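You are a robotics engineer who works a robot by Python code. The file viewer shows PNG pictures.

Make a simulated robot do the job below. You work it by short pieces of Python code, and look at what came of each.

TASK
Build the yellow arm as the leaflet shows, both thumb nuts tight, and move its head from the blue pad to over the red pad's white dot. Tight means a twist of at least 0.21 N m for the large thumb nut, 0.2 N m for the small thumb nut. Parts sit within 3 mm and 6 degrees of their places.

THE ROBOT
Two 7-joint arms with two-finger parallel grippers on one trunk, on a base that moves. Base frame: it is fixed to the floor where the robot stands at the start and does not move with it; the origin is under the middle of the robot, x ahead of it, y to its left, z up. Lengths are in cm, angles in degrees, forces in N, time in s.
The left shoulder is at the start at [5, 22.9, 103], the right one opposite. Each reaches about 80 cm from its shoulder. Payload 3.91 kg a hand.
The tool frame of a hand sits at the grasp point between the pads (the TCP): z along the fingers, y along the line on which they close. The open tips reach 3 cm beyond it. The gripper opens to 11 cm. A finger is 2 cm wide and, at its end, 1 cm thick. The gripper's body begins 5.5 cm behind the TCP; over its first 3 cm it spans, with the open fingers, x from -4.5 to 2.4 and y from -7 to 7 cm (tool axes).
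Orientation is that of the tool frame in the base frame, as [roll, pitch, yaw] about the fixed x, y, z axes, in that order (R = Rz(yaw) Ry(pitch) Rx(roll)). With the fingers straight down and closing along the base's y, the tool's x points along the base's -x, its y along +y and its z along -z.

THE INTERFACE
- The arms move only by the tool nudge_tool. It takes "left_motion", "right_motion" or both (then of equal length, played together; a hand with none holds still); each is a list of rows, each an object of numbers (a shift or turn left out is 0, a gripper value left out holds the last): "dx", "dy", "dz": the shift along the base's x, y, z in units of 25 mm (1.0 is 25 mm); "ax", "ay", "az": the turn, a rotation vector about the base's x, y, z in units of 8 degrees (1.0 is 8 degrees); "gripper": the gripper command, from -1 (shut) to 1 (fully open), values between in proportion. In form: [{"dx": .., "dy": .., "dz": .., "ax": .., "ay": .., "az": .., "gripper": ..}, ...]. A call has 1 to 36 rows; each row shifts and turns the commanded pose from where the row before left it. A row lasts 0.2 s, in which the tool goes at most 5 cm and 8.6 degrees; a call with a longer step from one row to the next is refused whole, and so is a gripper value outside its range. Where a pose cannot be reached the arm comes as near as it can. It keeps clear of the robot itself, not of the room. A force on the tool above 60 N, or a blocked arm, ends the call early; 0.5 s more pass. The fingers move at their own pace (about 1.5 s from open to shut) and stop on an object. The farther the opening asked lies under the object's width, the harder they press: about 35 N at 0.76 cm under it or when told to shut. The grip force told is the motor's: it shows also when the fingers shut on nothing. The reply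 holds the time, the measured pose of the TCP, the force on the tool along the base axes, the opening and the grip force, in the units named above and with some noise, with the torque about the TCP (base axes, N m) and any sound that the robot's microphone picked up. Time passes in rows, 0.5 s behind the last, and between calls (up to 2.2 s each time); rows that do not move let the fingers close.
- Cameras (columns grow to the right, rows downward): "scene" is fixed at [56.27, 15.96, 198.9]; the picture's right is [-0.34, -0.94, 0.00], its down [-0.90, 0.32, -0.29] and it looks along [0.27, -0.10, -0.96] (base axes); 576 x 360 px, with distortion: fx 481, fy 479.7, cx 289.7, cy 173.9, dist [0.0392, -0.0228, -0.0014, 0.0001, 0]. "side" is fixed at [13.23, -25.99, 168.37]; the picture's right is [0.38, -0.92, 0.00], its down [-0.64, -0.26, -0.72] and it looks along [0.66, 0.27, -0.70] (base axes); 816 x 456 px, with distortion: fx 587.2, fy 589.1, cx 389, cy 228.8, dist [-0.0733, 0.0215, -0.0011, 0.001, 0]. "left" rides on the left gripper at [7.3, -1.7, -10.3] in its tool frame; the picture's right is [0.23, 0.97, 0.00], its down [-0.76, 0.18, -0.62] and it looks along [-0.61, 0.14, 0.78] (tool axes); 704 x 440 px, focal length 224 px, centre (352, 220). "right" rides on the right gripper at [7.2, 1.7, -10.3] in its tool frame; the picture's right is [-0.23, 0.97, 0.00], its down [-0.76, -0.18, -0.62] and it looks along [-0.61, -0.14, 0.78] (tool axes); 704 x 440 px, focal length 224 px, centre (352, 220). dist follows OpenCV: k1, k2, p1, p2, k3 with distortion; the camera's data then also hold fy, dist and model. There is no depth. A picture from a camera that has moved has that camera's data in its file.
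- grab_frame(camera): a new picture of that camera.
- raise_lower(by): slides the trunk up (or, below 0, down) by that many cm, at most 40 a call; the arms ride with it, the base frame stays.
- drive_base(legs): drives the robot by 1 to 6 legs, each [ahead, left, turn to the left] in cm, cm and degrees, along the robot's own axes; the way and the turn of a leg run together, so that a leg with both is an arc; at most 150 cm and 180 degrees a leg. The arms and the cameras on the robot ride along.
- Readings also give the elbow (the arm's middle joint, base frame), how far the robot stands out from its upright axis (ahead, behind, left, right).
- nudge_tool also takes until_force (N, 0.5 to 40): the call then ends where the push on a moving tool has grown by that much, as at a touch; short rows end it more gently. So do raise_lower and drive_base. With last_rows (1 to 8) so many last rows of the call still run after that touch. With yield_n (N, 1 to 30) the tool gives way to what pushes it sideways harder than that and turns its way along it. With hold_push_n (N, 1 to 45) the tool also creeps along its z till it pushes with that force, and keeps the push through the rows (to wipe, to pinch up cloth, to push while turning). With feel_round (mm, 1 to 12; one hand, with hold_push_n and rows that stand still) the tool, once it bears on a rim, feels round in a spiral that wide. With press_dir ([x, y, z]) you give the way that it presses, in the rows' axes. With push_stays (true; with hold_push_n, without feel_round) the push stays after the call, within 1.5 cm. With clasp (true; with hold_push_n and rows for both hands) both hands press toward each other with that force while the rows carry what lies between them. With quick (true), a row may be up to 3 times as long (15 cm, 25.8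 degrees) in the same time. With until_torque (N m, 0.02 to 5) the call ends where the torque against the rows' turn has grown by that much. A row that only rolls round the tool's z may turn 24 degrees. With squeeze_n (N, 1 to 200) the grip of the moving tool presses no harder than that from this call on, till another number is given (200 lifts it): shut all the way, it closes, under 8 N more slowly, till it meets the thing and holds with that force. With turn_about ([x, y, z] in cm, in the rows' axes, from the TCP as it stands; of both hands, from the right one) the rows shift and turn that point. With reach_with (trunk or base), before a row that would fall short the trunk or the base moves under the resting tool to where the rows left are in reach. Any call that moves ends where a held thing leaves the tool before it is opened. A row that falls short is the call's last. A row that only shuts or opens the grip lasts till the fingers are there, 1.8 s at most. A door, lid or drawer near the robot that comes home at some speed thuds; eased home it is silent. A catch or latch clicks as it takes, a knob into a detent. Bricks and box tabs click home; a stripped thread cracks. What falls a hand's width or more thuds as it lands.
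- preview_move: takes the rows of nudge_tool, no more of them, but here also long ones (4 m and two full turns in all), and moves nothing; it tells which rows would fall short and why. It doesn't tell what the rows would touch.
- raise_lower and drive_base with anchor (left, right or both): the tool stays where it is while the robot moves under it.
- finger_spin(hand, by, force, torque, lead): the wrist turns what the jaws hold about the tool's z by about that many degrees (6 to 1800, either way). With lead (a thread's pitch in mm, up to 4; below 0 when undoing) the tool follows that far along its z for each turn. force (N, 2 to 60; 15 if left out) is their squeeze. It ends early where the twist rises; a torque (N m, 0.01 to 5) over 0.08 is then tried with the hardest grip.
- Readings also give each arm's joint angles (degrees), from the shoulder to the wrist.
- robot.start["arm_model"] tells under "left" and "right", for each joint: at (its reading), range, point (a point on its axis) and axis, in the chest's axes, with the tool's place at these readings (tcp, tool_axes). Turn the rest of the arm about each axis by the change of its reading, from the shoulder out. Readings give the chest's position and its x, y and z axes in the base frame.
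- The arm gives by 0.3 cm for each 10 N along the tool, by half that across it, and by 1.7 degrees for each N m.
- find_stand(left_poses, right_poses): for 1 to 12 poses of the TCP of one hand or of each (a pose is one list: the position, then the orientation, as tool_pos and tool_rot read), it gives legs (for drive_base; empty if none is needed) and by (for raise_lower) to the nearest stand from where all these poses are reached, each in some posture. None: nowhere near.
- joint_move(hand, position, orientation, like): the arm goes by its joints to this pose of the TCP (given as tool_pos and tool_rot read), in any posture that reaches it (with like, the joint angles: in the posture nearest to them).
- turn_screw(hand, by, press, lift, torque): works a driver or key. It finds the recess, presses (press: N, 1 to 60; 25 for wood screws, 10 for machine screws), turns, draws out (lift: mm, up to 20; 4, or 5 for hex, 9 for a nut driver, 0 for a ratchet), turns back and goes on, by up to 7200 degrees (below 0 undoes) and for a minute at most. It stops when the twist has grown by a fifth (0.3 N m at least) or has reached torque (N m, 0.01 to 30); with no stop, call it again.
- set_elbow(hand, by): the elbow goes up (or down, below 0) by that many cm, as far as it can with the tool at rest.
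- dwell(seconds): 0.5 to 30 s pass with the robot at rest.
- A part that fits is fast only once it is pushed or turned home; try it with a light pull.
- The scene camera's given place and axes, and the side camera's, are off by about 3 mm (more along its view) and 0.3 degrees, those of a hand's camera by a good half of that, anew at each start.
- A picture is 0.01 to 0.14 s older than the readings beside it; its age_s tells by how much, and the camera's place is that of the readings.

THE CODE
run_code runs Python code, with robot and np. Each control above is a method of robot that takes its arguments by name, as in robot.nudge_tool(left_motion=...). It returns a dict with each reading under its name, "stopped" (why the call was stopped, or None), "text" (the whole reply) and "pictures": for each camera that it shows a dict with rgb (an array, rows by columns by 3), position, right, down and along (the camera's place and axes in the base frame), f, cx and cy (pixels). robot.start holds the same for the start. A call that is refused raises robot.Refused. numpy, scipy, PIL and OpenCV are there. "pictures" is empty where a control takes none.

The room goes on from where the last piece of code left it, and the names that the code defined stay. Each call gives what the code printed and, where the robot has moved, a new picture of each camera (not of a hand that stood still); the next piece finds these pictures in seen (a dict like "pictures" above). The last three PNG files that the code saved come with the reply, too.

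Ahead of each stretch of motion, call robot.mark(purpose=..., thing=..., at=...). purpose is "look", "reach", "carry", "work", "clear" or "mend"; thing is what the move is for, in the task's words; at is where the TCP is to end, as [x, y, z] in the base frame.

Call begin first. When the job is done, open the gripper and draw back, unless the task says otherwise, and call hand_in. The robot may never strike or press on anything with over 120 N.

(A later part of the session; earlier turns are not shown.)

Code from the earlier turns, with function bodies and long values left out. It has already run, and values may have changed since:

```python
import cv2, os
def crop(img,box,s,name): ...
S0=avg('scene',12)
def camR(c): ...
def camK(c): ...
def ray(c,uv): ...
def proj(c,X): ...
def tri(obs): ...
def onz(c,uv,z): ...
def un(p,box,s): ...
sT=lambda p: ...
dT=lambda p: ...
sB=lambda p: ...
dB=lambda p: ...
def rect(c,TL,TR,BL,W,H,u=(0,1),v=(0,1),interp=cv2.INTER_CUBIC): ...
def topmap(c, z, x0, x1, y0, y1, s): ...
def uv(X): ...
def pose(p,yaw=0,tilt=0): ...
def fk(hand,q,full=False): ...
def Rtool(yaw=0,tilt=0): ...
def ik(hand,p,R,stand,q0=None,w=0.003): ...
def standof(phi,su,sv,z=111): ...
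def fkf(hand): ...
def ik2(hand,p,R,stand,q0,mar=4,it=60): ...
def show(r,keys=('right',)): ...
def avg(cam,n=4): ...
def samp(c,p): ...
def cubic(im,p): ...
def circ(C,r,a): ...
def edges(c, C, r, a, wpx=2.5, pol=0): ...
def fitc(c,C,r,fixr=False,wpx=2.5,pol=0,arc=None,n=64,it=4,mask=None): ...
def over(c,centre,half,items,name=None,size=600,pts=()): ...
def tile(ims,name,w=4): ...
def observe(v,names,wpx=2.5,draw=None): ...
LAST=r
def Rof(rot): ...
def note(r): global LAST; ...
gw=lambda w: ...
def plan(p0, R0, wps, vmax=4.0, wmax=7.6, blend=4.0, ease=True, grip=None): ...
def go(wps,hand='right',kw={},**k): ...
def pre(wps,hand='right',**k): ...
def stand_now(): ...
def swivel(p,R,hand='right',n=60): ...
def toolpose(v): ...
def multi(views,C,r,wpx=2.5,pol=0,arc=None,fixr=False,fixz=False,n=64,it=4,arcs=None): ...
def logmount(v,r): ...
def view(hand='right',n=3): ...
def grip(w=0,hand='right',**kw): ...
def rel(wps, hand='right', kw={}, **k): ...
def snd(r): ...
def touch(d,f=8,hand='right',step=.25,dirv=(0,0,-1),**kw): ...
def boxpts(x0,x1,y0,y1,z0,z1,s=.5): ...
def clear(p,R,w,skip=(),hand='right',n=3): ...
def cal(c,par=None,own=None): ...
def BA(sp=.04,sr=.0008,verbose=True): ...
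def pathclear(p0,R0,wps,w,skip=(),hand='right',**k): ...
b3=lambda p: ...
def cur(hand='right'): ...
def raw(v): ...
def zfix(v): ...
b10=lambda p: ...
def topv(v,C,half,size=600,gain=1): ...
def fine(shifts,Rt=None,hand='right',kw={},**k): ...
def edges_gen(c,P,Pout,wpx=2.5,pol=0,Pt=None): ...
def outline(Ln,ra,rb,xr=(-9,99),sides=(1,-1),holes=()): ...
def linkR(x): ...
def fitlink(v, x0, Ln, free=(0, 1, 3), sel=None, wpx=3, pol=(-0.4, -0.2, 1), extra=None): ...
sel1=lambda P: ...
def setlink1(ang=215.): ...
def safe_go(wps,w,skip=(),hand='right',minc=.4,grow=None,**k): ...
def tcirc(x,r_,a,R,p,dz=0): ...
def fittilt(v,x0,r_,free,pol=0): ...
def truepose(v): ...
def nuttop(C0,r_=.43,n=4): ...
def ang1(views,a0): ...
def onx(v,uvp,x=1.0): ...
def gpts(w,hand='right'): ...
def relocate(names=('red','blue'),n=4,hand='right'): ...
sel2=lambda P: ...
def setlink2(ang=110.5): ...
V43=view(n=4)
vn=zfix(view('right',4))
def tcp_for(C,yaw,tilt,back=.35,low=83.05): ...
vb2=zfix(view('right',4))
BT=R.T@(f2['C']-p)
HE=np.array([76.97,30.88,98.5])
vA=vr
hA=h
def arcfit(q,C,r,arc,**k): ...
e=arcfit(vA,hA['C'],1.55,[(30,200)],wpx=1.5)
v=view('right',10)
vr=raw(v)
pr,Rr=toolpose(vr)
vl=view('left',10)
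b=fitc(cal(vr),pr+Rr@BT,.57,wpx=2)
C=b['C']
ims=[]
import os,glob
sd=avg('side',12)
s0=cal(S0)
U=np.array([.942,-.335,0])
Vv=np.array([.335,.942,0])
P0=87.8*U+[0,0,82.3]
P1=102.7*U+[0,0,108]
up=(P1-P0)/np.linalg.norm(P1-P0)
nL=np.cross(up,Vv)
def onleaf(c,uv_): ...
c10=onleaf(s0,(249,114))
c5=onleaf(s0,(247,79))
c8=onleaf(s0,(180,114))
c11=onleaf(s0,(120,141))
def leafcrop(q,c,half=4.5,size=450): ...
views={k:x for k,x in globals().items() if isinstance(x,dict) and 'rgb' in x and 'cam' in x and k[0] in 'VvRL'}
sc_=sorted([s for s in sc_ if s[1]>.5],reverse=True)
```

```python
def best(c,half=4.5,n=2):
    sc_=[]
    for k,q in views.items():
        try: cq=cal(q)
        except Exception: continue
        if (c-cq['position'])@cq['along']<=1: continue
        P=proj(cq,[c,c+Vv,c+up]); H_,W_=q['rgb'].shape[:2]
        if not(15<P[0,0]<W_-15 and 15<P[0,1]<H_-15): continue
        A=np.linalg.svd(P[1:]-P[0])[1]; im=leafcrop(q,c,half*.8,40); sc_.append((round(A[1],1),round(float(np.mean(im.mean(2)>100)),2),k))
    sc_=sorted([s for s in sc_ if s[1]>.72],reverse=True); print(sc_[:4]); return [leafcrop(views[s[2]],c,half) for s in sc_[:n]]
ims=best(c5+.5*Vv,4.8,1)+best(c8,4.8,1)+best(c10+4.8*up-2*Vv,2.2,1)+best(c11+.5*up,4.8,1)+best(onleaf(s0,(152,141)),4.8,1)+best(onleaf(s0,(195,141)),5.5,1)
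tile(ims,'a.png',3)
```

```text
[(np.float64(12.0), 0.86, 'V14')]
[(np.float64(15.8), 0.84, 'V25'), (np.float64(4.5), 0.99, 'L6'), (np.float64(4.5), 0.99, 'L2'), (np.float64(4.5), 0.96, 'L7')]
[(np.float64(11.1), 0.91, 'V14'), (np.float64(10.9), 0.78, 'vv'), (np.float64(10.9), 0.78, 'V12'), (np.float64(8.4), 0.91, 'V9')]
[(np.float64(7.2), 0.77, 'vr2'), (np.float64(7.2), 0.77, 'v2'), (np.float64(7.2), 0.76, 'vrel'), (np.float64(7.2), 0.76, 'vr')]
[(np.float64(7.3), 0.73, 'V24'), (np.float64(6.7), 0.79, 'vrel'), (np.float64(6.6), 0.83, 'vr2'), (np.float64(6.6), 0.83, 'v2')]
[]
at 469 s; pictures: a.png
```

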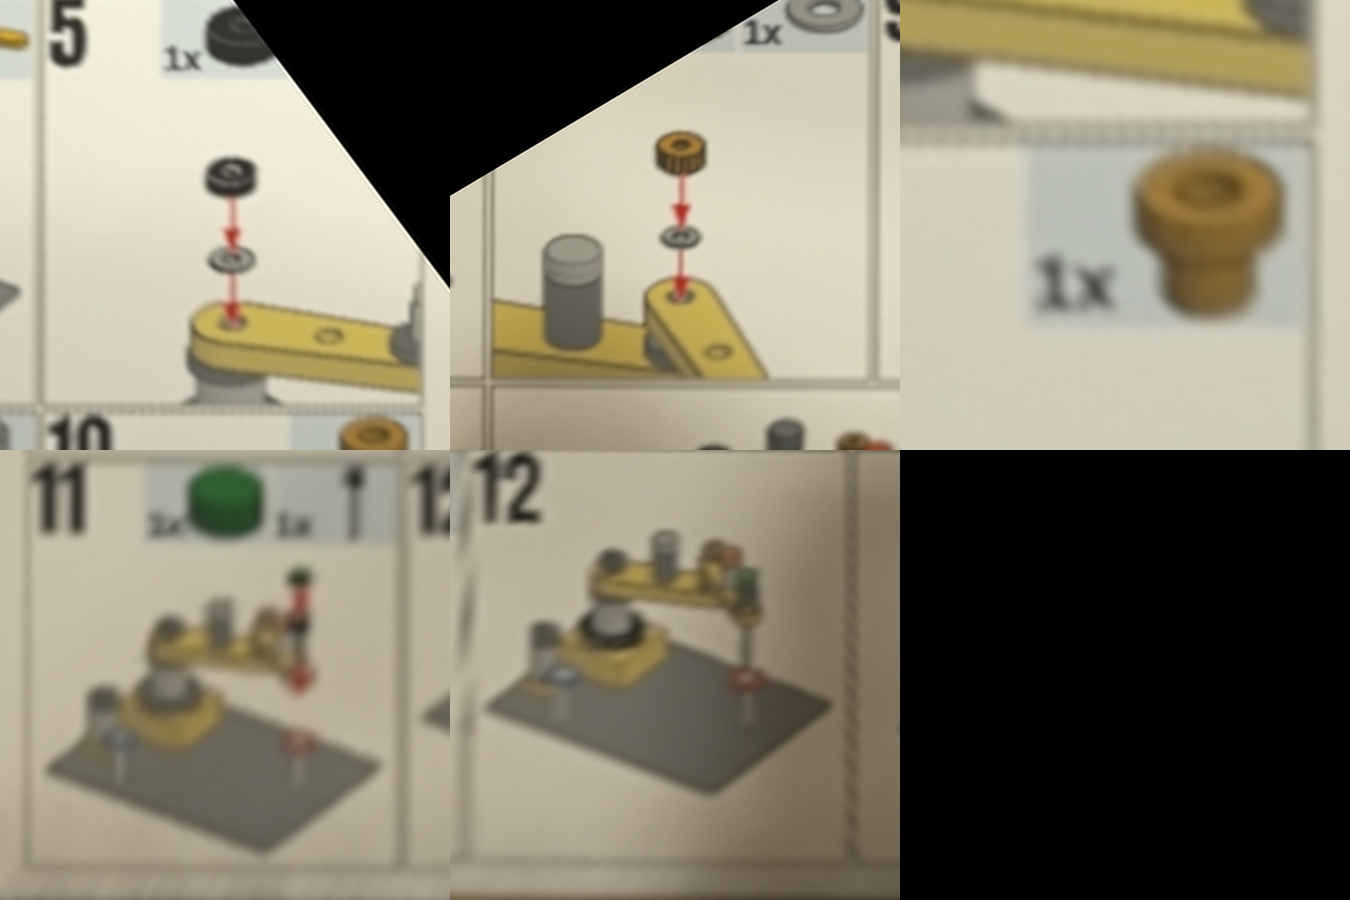

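```python
robot.mark(purpose='work',thing='brass bush',at=[77.0,30.85,101.5])
vprev=vr; vlprev=vl
r=touch(1.3,26,step=.1,dirv=(-0.03,0.01,-1))
v=view('right',6); vr=raw(v); pr,Rr=toolpose(vr); print(pr)
vl=view('left',6); sd=avg('side',4)
bt=pr+Rr@BT
b=fitc(cal(vr),bt,.57,wpx=2); print('bore R',b['C'],b['r'],b['inl'],Rr.T@(b['C']-pr)); C=b['C']
for z in (99.1,99.3): 
    bl=fitc(cal(vl),np.r_[76.83,30.89,z],.55,wpx=3); print('bore L',bl['C'],bl['r'],bl['inl'])
ims=[]
for q,Cq in ((vr,C),(vl,fitc(cal(vl),np.r_[76.88,30.87,C[2]],.55,wpx=3)['C'])):
    ims.append(over(cal(q),Cq-[0,0,.8],2.2,[(Cq,1.27),(Cq-[0,0,.6],1.27),(Cq-[0,0,.6],e['r']),(Cq-[0,0,2.1],e['r'])],size=700))
tile(ims,'a.png',2)
```

```text
t=471.7 stopped=None | right pos=[76.96, 30.76, 101.67] rot=[179.4, -0.3, 134.9] F=[-1.3, -2.0, 19.5] M=[-0.02, 0.05, -0.01] w=2.52 g=35.5 q=[110.4, 28.3, -98.1, 92.3, -72.2, 90.6, -41.7] el=[76.86, 0.62, 118.98]
[ 76.96  30.8  101.62]
bore R [77.   30.79 99.12] 0.5745632360146965 1.0 [-0.05 -0.    2.5 ]
bore L [77.25 30.88 99.1 ] 0.541219332292056 1.0
bore L [77.11 30.94 99.3 ] 0.5381181990466319 1.0
at 472 s; pictures: scene, side, a.png
```

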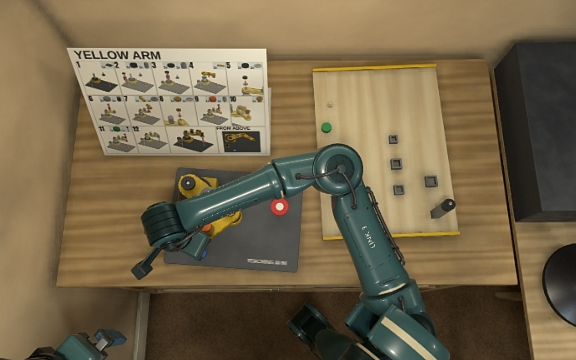

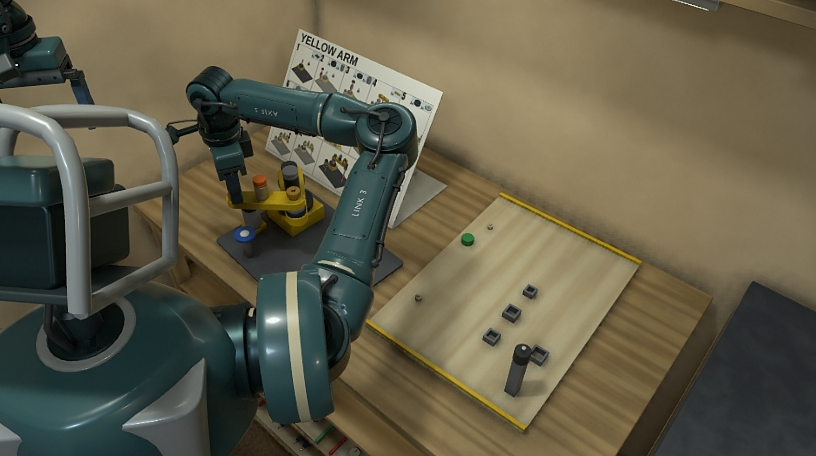

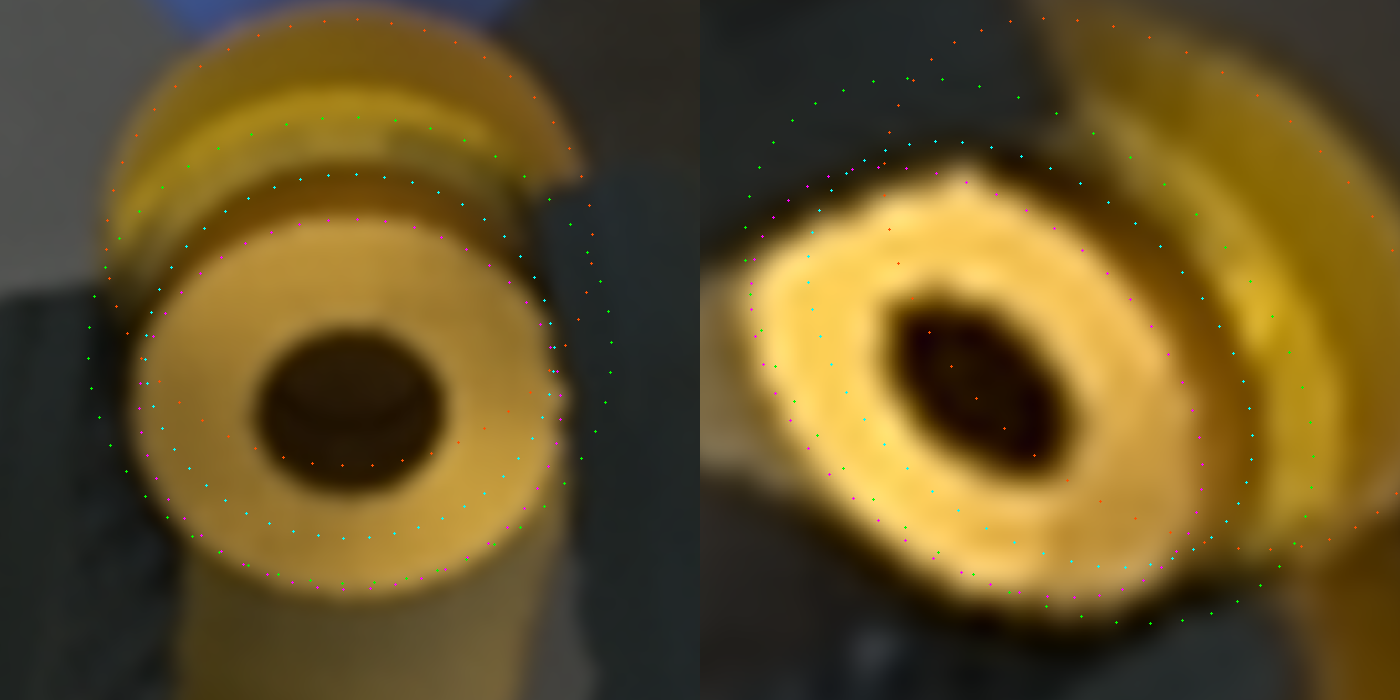

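```python
ims=[]
for nm in ('vr2','vrel','vA'):
    q=raw(globals()[nm]); cq=cal(q); print(nm,'cam',cq['position'])
    ims.append(topv(q,HE,2.5,500,1.1))
ims+= [topv(vprev,HE,2.5,500,1.3), topv(V43,HE,2.5,500,1.1), topv(vb2,np.r_[97.03,-25.15,84.99],2.5,500,1.5)]
tile(ims,'a.png',3)
sc=avg('scene',4)
for q in (sd,sc):
    f=fitc(cal(q),[78.8,26.0,102.75],1.18,wpx=2); print(q['cam'],'orange',f['C'],f['r'],f['inl'])
```

```text
vr2 cam [ 74.31  32.08 113.03]
vrel cam [ 74.54  32.06 113.04]
vA cam [ 73.    37.35 116.82]
side orange [ 78.87  26.09 102.75] 1.1827248365711984 0.9375
scene orange [ 78.85  25.96 102.75] 1.1921487690255934 0.609375
at 472 s; pictures: a.png
```

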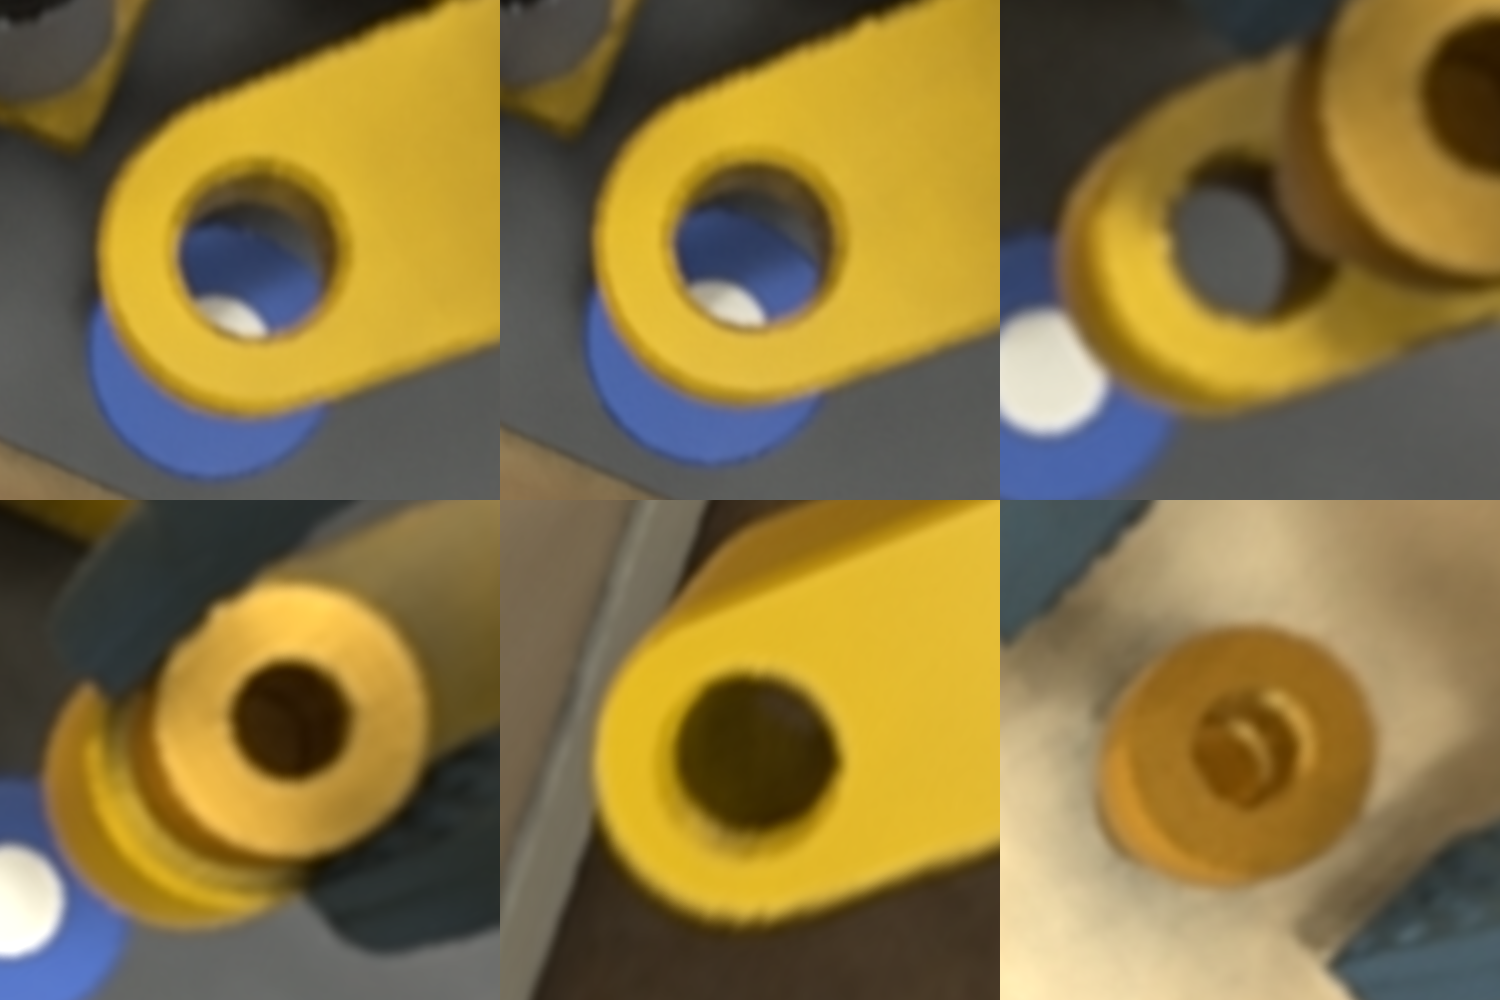

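```python
def prof(q,C,ang,rs,z):
    cq=cal(q); out=[]
    for a in ang:
        X=np.array([[C[0]+r*np.cos(np.radians(a)),C[1]+r*np.sin(np.radians(a)),z] for r in rs]); P=proj(cq,X).astype(np.float32)
        out.append(cv2.remap(q['f32'],P[None,:,0].copy(),P[None,:,1].copy(),cv2.INTER_CUBIC)[0])
    return np.mean(out,0)
import matplotlib
```

```text
Traceback (most recent call last):
  File "code147", line 7, in <module>
    import matplotlib
ModuleNotFoundError: No module named 'matplotlib'
at 472 s; pictures: none, as the robot has not moved
```

```python
for nm in ('vr2','vrel','V43','V42','V41'):
    q=raw(globals()[nm]); cq=cal(q)
    try:
        h1=fitc(cq,HE,.93,wpx=1.5); e1=fitc(cq,h1['C'],1.56,wpx=2,arc=[(25,195)])
        print(nm,cq['position'],'hole',h1['C'],round(h1['r'],2),h1['inl'],'end',e1['C'],round(e1['r'],2),round(e1['inl'],2))
    except Exception as ex: print(nm,ex)
for nm,q in (('vprev',vprev),('now',vr)):
    cq=cal(q); pq,Rq=toolpose(q); print(nm,cq['position'])
    b=fitc(cq,np.r_[77.03,30.8,99.25],.57,wpx=2); t=fitc(cq,b['C'],1.28,wpx=1.5,arc=[(80,200),(260,370)]); print(' top',b['C'],t['C'],t['r'])
    d=np.array([np.cos(np.radians(122)),np.sin(np.radians(122)),0])
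    fb=fitc(cq,b['C']-[0,0,.72],t['r'],wpx=1.2,arc=[(90,175)],fixr=True); print(' flange bottom at -0.72: offset',fb['C'][:2]-b['C'][:2],fb['inl'])
    for R_ in (1.55,1.6):
        lt=fitc(cq,b['C']-[0,0,1.05],R_,wpx=1.2,arc=[(85,185)],fixr=True); print(' link edge at -1.05, r',R_,'offset',lt['C'][:2]-b['C'][:2],lt['inl'])
        lb=fitc(cq,b['C']-[0,0,2.35],R_,wpx=1.2,arc=[(65,190)],fixr=True); print(' link bottom at -2.35 offset',lb['C'][:2]-b['C'][:2],lb['inl'])
cq=cal(vA); print('vA',cq['position'])
for R_ in (1.55,1.6):
    lt=fitc(cq,hA['C'],R_,wpx=1.5,arc=[(85,185)],fixr=True); lb=fitc(cq,hA['C']-[0,0,1.3],R_,wpx=1.5,arc=[(65,190)],fixr=True); print(R_,lt['C']-hA['C'],lt['inl'],lb['C']-hA['C'],lb['inl'])
```

```text
vr2 [ 74.31  32.08 113.03] hole [76.96 30.87 98.5 ] 0.87 0.65625 end [76.89 30.82 98.5 ] 1.59 0.84
vrel [ 74.54  32.06 113.04] hole [77.02 30.91 98.5 ] 0.86 0.671875 end [77.02 30.83 98.5 ] 1.63 0.9
V43 [ 88.04  23.34 112.2 ] hole [76.93 30.83 98.5 ] 0.8 0.890625 end [76.82 30.89 98.5 ] 1.56 0.94
V42 [ 87.93  23.42 113.36] hole [76.91 30.98 98.5 ] 0.8 0.90625 end [76.81 31.04 98.5 ] 1.56 0.94
V41 [ 88.15  23.41 113.55] hole [76.94 30.84 98.5 ] 0.9 0.75 end [77.02 30.75 98.5 ] 1.63 0.9
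vprev [ 73.19  37.18 112.3 ]
 top [77.04 30.83 99.25] [77.04 30.83 99.25] 1.2845375247249136
 flange bottom at -0.72: offset [0.01 0.01] 1.0
 link edge at -1.05, r 1.55 offset [-0.05  0.03] 0.9444444444444444
 link bottom at -2.35 offset [0.02 0.07] 0.6956521739130435
 link edge at -1.05, r 1.6 offset [-0.01 -0.01] 0.8333333333333334
 link bottom at -2.35 offset [-0.01  0.02] 0.6956521739130435
now [ 73.04  37.15 112.2 ]
 top [76.96 30.85 99.25] [76.95 30.84 99.25] 1.2886577561558354
 flange bottom at -0.72: offset [0. 0.] 1.0
 link edge at -1.05, r 1.55 offset [-0.05  0.03] 0.8888888888888888
 link bottom at -2.35 offset [0.   0.07] 0.7391304347826086
 link edge at -1.05, r 1.6 offset [-0.01 -0.02] 0.8888888888888888
 link bottom at -2.35 offset [-0.01  0.02] 0.8260869565217391
vA [ 73.    37.35 116.82]
1.55 [-0.03  0.03  0.  ] 0.7222222222222222 [ 0.    0.15 -1.3 ] 0.8260869565217391
1.6 [ 0.01 -0.01  0.  ] 0.6666666666666666 [ 0.02  0.09 -1.3 ] 0.8695652173913043
at 472 s; pictures: none, as the robot has not moved
```

```python
r=touch(0.8,12,step=.1)
def gapcheck(q):
    cq=cal(q); pq,Rq=toolpose(q)
    b=fitc(cq,np.r_[77.0,30.85,99.2],.57,wpx=3); out=[]
    for dz in (.72,.85,1.05):
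        lt=fitc(cq,b['C']-[0,0,dz],1.6,wpx=1.5,arc=[(85,185)],fixr=True); out.append((dz,(lt['C'][:2]-b['C'][:2]).round(2),round(lt['inl'],2)))
    b2=fitc(cq,pq+Rq@BT,.57,wpx=3)
    print('bore',b['C'],'in tool',Rq.T@(b2['C']-pq),out); return b['C']
v=view('right',6); vr=raw(v); C=gapcheck(vr); vl=view('left',6)
ims=[]
for q,Cq in ((vr,C),(vl,fitc(cal(vl),np.r_[77.0,30.87,C[2]],.55,wpx=3)['C'])):
    ims.append(over(cal(q),Cq-[0,0,.8],2.2,[(Cq,1.28),(Cq-[0,0,.72],1.28),(Cq-[0,0,.72],1.6),(Cq-[0,0,2.1],1.6)],size=700))
tile(ims,'a.png',2)
```

```text
t=473.7 stopped=stopped in row 7 (right hand): the force on the tool changed by as much as was asked; the commanded pose now lies on the row's line, as far along as the tool got | right pos=[76.99, 30.79, 101.68] rot=[179.8, -0.2, 135.0] F=[-1.6, 1.0, 3.0] M=[0.02, 0.01, 0.01] w=2.5 g=34.9 q=[110.4, 28.1, -97.8, 92.1, -72.0, 91.1, -41.7] el=[77.01, 0.61, 119.14]
   >> stopped in row 7 (right hand): the force on the tool changed by as much as was asked; the commanded pose now lies on the row's line, as far along as the tool got
bore [76.97 30.75 99.2 ] in tool [-0.06 -0.01  2.5 ] [(0.72, array([ 0.04, -0.06]), 0.94), (0.85, array([-0.07,  0.04]), 1.0), (1.05, array([-0.03, -0.03]), 0.94)]
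at 474 s; pictures: scene, side, a.png
```

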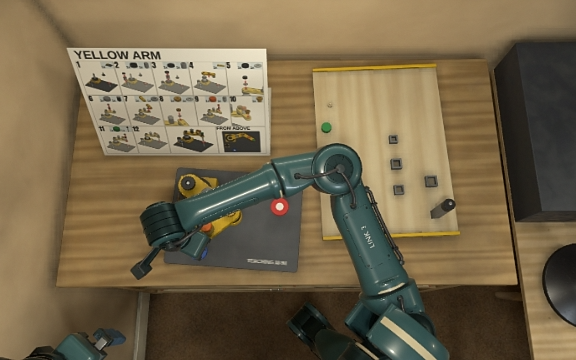

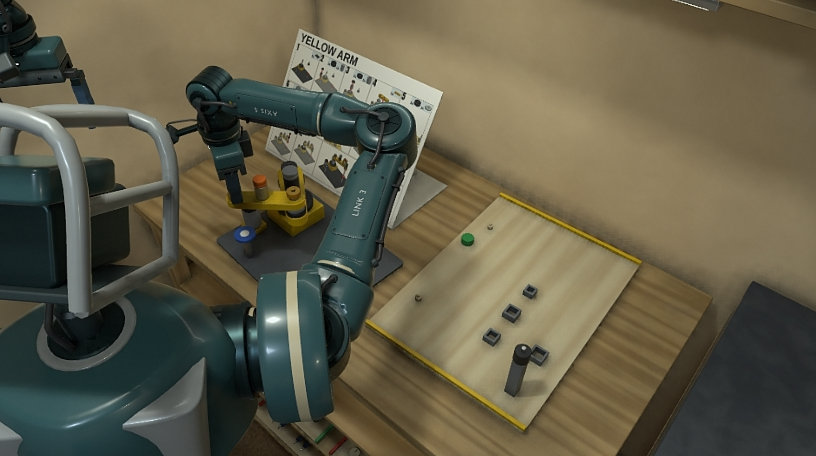

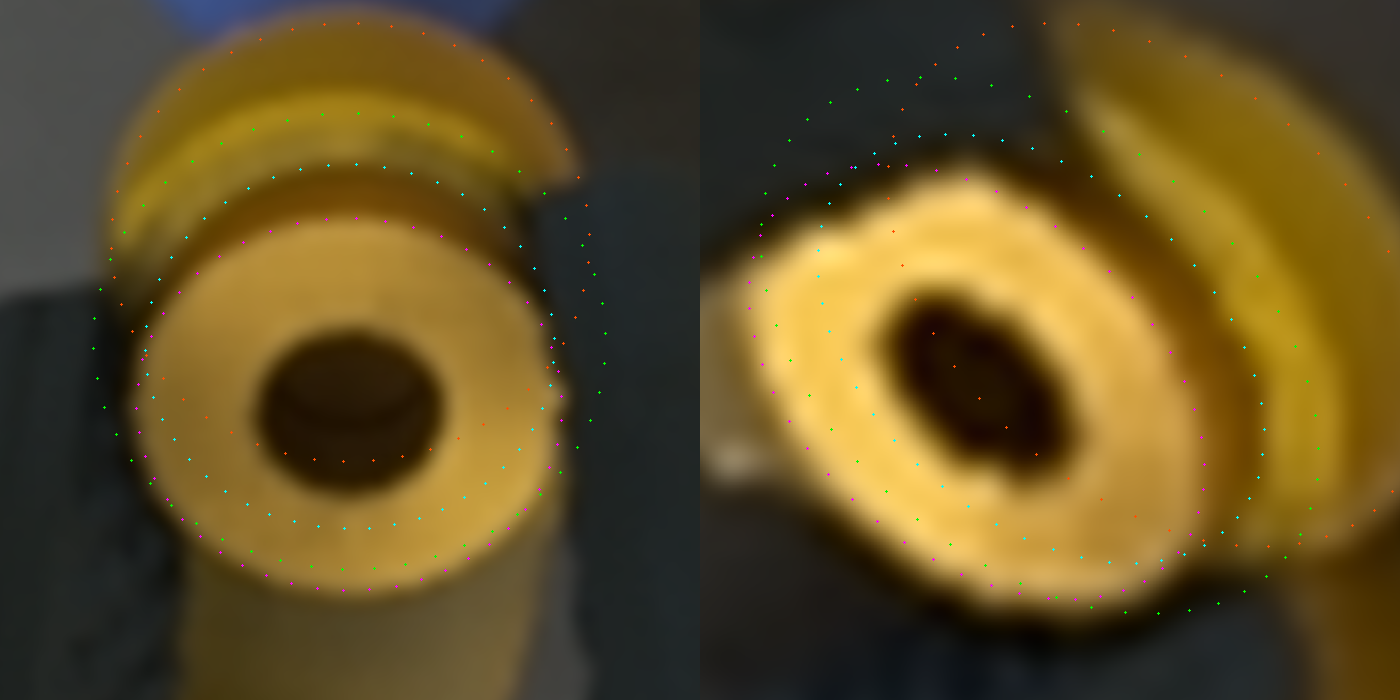

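```python
r=touch(0.7,7,step=.07,dirv=(0,0,1))
v=view('right',6); vr=raw(v); C=gapcheck(vr); vl=view('left',6); print(toolpose(vr)[0])
ims=[]
for q,Cq in ((vr,C),(vl,fitc(cal(vl),np.r_[77.0,30.87,C[2]],.55,wpx=3)['C'])):
    ims.append(over(cal(q),Cq-[0,0,.8],2.2,[(Cq,1.28),(Cq-[0,0,.72],1.28),(Cq-[0,0,.72],1.6),(Cq-[0,0,2.1],1.6)],size=700))
tile(ims,'a.png',2)
```

```text
t=476.0 stopped=None | right pos=[77.05, 30.74, 102.18] rot=[179.9, -0.2, 135.0] F=[0.6, 0.6, 0.4] M=[-0.02, -0.03, -0.03] w=2.5 g=35.2 q=[110.8, 28.0, -97.5, 91.8, -71.6, 91.8, -41.7] el=[76.85, 0.61, 119.48]
bore [76.95 30.88 99.2 ] in tool [-0.06 -0.    2.5 ] [(0.72, array([ 0.01, -0.01]), 0.83), (0.85, array([ 0.04, -0.05]), 0.83), (1.05, array([ 0.08, -0.12]), 0.89)]
[ 77.03  30.76 102.2 ]
at 476 s; pictures: scene, right, side, a.png
```

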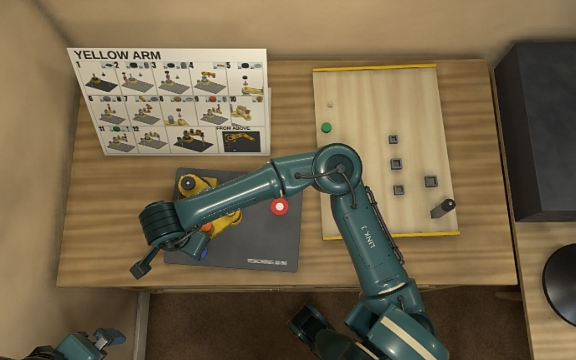

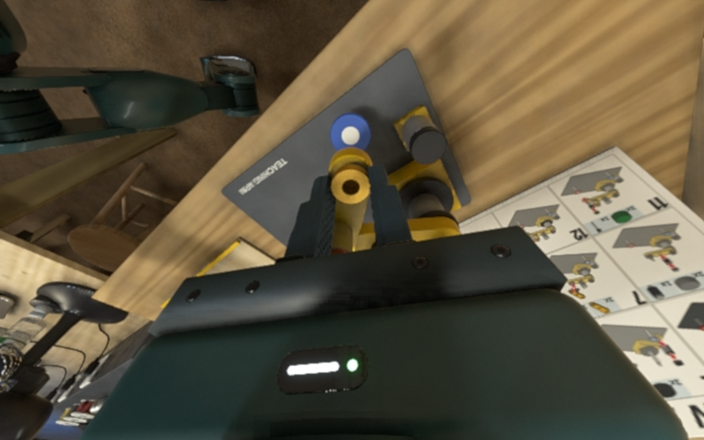

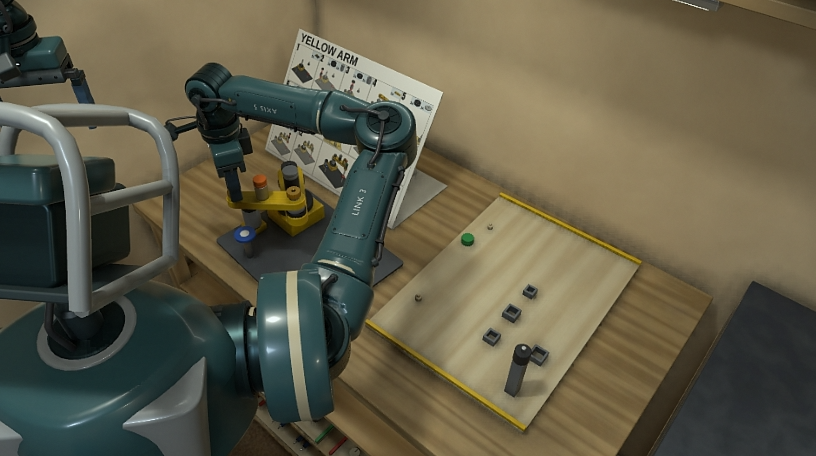

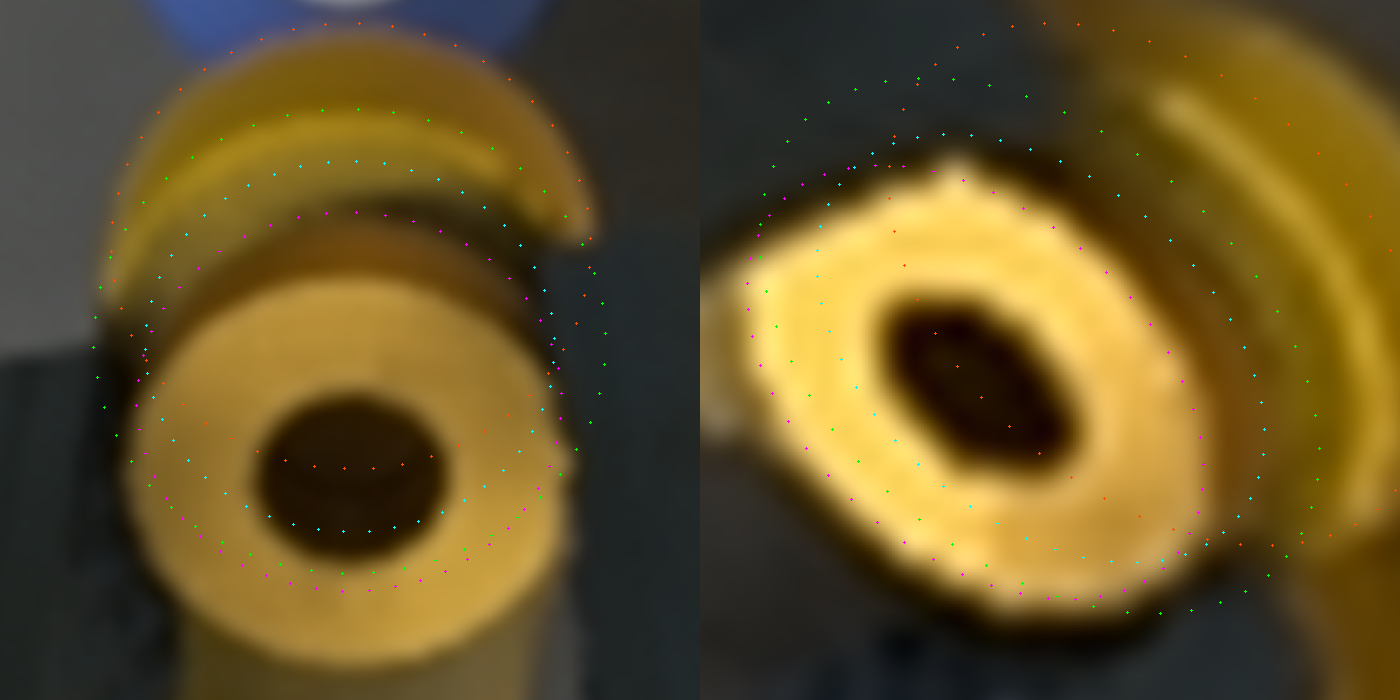

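```python
def boretool(q):
    pq,Rq=toolpose(q); best_=None
    for dz in (0,-.2,-.4,-.6):
        b2=fitc(cal(q),pq+Rq@(np.array([0.04,0.02,2.5+dz])),.57,wpx=2)
        if best_ is None or b2['inl']>best_['inl']: best_=b2
    o,d=ray(cal(q),best_['px']); o=Rq.T@(o-pq); d=Rq.T@d; X=o+d*(0.04-o[0])/d[0]
    return X.round(2),round(best_['inl'],2),pq.round(2)
print('lifted',boretool(vr),'first seat',boretool(vprev))
r=touch(0.9,4,step=.1)
vS=raw(view('right',6)); print('set down',boretool(vS))
r=grip(2.95); snd(r)
vO=raw(view('right',6)); print('open',boretool(vO))
r=touch(0.7,3,step=.07)
vT=raw(view('right',6)); print('tips down',boretool(vT))
tile([over(cal(q),HE,2.5,[],size=450) for q in (vS,vO,vT)],'a.png',3)
```

```text
lifted (array([0.04, 0.02, 2.33]), 1.0, array([ 77.03,  30.76, 102.2 ])) first seat (array([0.04, 0.02, 2.51]), 1.0, array([ 77.07,  30.77, 101.74]))
t=478.4 stopped=stopped in row 9 (right hand): the force on the tool changed by as much as was asked; the commanded pose now lies on the row's line, as far along as the tool got | right pos=[77.18, 30.66, 101.45] rot=[179.9, -0.4, 135.0] F=[-3.1, 1.2, 0.4] M=[0.06, 0.03, -0.03] w=2.5 g=35.0 q=[110.2, 28.2, -97.6, 92.1, -72.0, 91.2, -41.7] el=[76.89, 0.5, 119.6]
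   >> stopped in row 9 (right hand): the force on the tool changed by as much as was asked; the commanded pose now lies on the row's line, as far along as the tool got
set down (array([0.04, 0.02, 2.33]), 1.0, array([ 76.99,  30.86, 101.64]))
t=479.4 stopped=None | right pos=[77.19, 30.71, 101.64] rot=[179.9, -0.4, 135.0] F=[-0.2, -0.4, -0.1] M=[0.0, 0.01, 0.02] w=2.98 g=0.1 q=[110.2, 28.3, -97.6, 92.0, -72.1, 91.3, -41.9] el=[76.89, 0.5, 119.6]
open (array([ 0.04, -0.09,  2.6 ]), 1.0, array([ 77.13,  30.72, 101.58]))
t=480.9 stopped=stopped in row 4 (right hand): the force on the tool changed by as much as was asked; the commanded pose now lies on the row's line, as far along as the tool got | right pos=[77.04, 30.81, 101.59] rot=[179.9, -0.4, 135.0] F=[0.5, -0.6, 0.9] M=[-0.01, 0.01, 0.0] w=2.98 g=0.0 q=[110.2, 28.3, -97.6, 92.1, -72.1, 91.3, -41.7] el=[76.89, 0.5, 119.6]
   >> stopped in row 4 (right hand): the force on the tool changed by as much as was asked; the commanded pose now lies on the row's line, as far along as the tool got
tips down (array([ 0.04, -0.05,  2.48]), 1.0, array([ 77.13,  30.85, 101.53]))
at 481 s; pictures: scene, right, side, a.png
```

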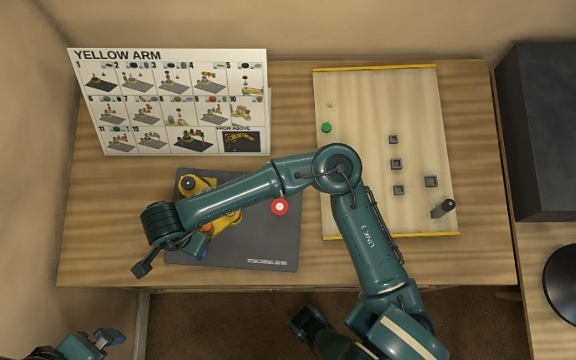

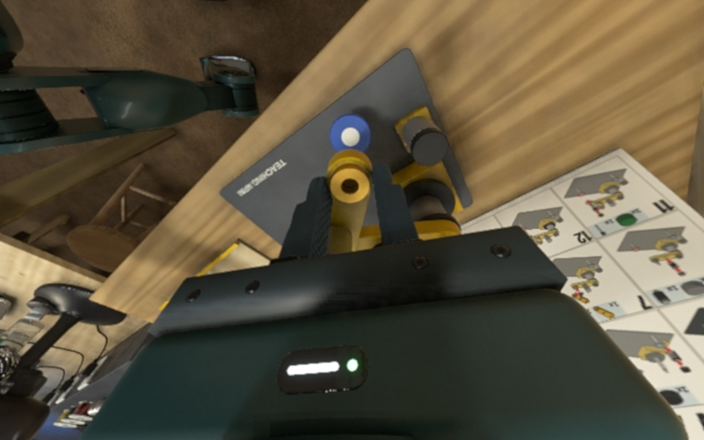

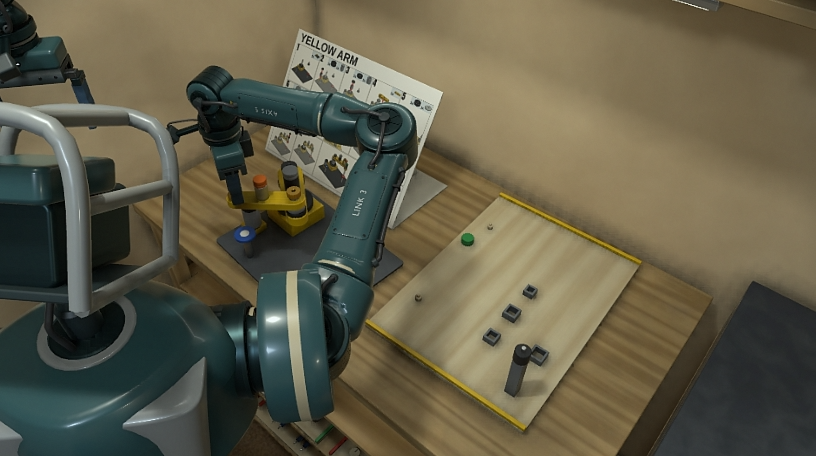

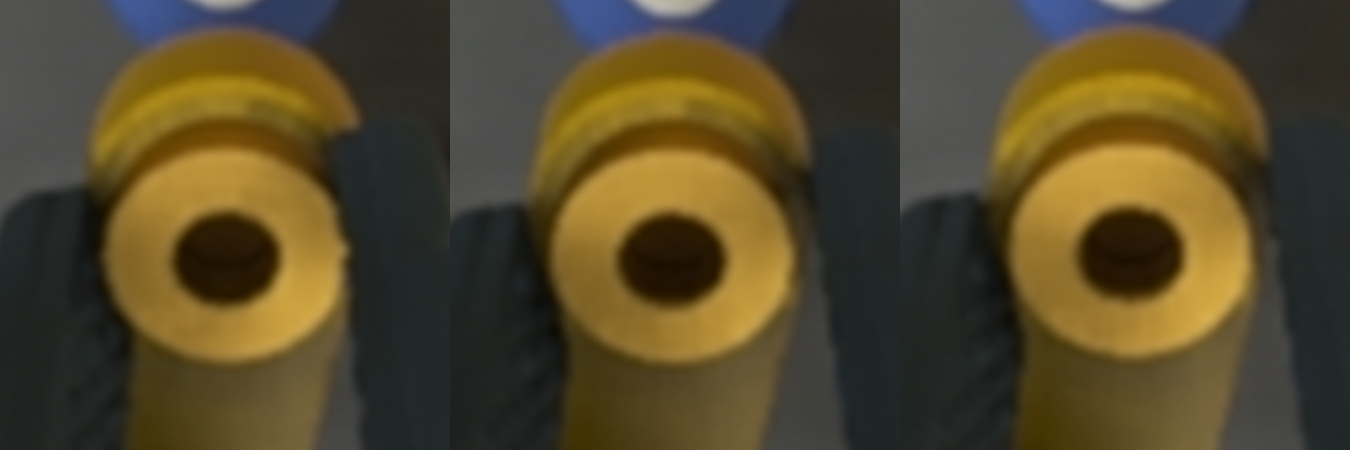

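```python
robot.mark(purpose='work',thing='brass bush',at=[77.0,30.85,102.3])
r=note(robot.nudge_tool(right_motion=[dict(dz=.6/2.5),dict(dz=.65/2.5),dict(),dict(gripper=gw(0.8))])); show(r); snd(r)
z0=r['right_tool_pos'][2]
r=touch(3.0,33,step=.2)
vP=raw(view('right',4)); print(toolpose(vP)[0])
vl=view('left',4); sd=avg('side',4)
tile([over(cal(q),HE,2.5,[],size=450) for q in (vP,vl,sd)],'a.png',3)
```

```text
t=482.2 stopped=None | right pos=[77.05, 30.53, 102.82] rot=[179.9, -0.4, 135.0] F=[-0.7, 0.5, 0.1] M=[-0.01, 0.02, 0.03] w=0.78 g=0.0 q=[111.2, 28.1, -96.8, 91.3, -71.1, 92.7, -42.0] el=[77.02, 0.86, 119.65]
t=485.2 stopped=stopped in row 13 (right hand): the force on the tool changed by as much as was asked; the commanded pose now lies on the row's line, as far along as the tool got | right pos=[77.06, 30.8, 102.35] rot=[180.0, -0.1, 135.2] F=[1.2, 0.6, 3.5] M=[0.01, 0.02, 0.02] w=0.79 g=0.0 q=[110.4, 27.9, -96.7, 91.2, -71.8, 92.5, -42.1] el=[77.2, 0.72, 119.36]
   >> stopped in row 13 (right hand): the force on the tool changed by as much as was asked; the commanded pose now lies on the row's line, as far along as the tool got
[ 77.16  30.81 102.31]
at 485 s; pictures: scene, right, side, a.png
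```

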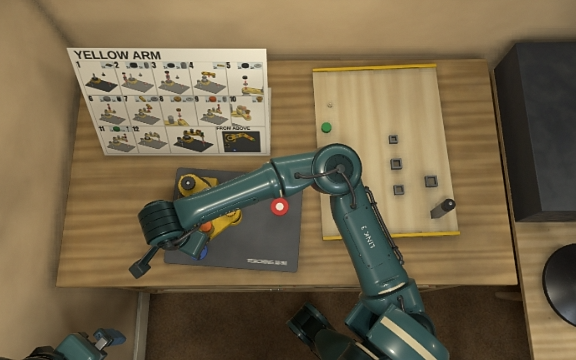

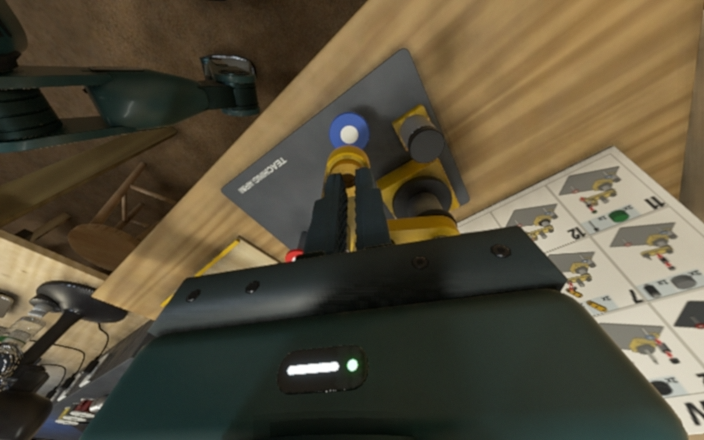

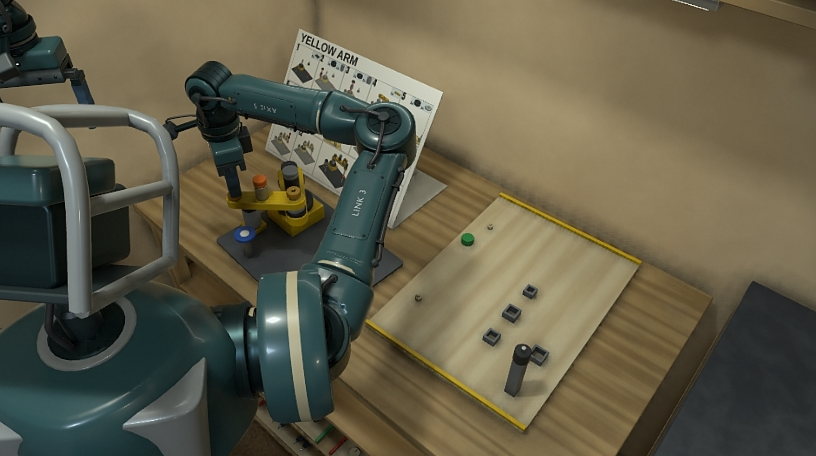

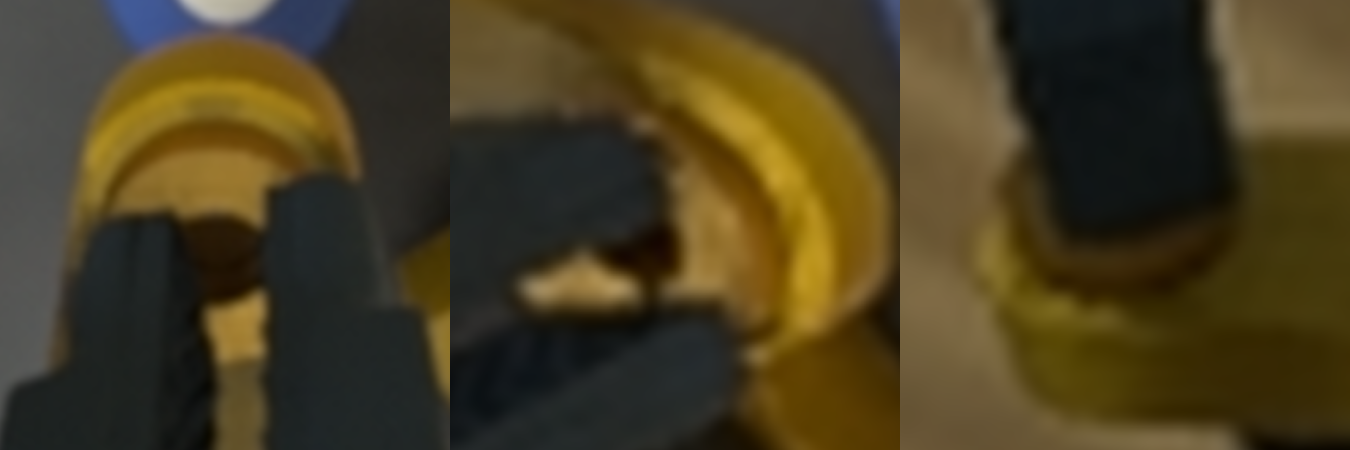

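```python
sd=avg('side',10); sc=avg('scene',10)
Pn=np.array([67.07,-25.62,95.0])
Cb,rb,med=multi([sd,sc],Pn,.55,wpx=2); print('boss',Cb,rb,med)
ims=[over(cal(q),Pn-[0,0,5],8,[],size=500) for q in (sd,sc,vn)]+[over(cal(q),Pn-[0,0,1.2],2.5,[],size=500) for q in (sd,sc,vn)]
tile(ims,'a.png',3)
```

```text
boss [ 67.03 -25.5   95.02] 0.3414872739322864 0.08083247210737554
at 485 s; pictures: a.png
```

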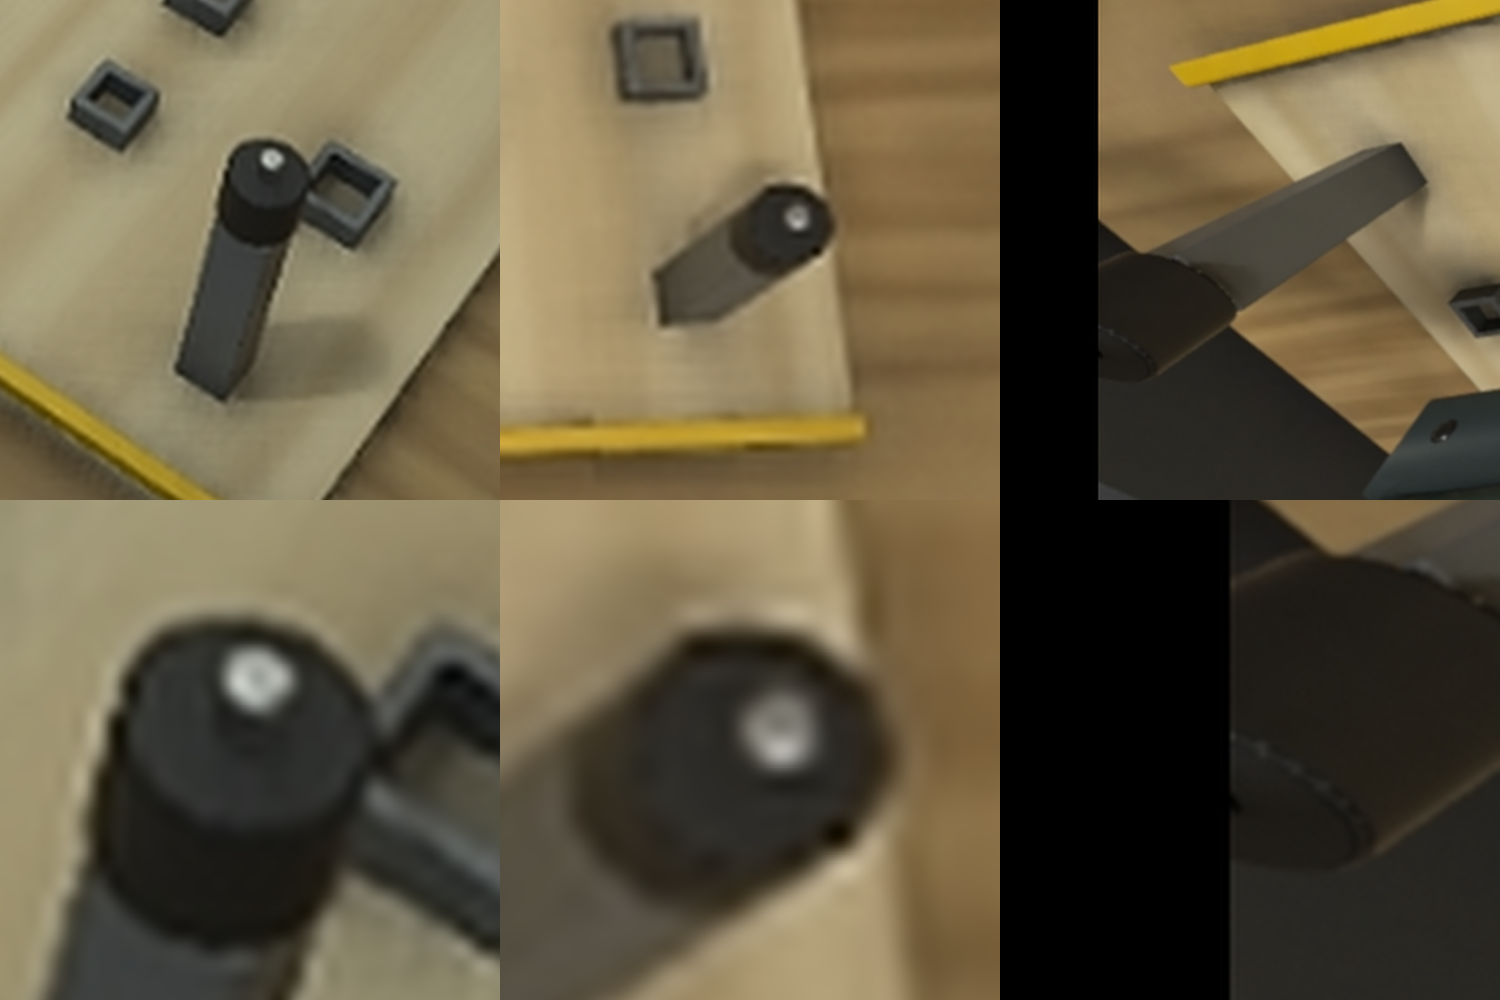

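```python
Ck,rk,med=multi([sd,sc],[67.03,-25.5,94.2],1.25,wpx=2,arcs=[[(-80,80)],[(-150,0)]]); print('knob top',Ck,rk,med)
Ck2,rk2,med=multi([sd,sc,vn],[67.03,-25.5,92.2],1.25,wpx=2,arcs=[[(110,250)],[(40,170)],[(20,160)]]); print('knob bottom',Ck2,rk2,med)
tile([over(cal(q),Pn-[0,0,1.5],2.5,[(Ck,rk),(Ck2,rk2),(Cb,rb)],size=500) for q in (sd,sc,vn)],'a.png',3)
p,R=cur(); K=np.array([67.03,-25.5])
for yaw in (-45,-70,-100,-130):
    print(yaw)
    pre([(p+[0,0,3],R),(np.array([70,20,106]),None),(np.array([69,-12,103]),None),(np.r_[K,100],Rtool(yaw)),(np.r_[K,95.6],None),(np.r_[K,106.5],None)],blend=1)
print(LAST['text'][-260:])
```

```text
knob top [ 66.99 -25.52  94.33] 1.2701784071935922 0.06488139513174282
knob bottom [ 67.06 -25.54  92.21] 1.3074355682428167 0.1310330996588011
-45
21 every row is in reach
-70
21 every row is in reach
-100
21 every row is in reach
-130
21 every row is in reach
9.67]
chest axes: [[0.8627, 0.5057, 0.0005], [-0.5057, 0.8627, -0.0001], [-0.0004, -0.0002, 1.0]]
stopped in row 13 (right hand): the force on the tool changed by as much as was asked; the commanded pose now lies on the row's line, as far along as the tool got
at 485 s; pictures: scene, side, a.png
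```

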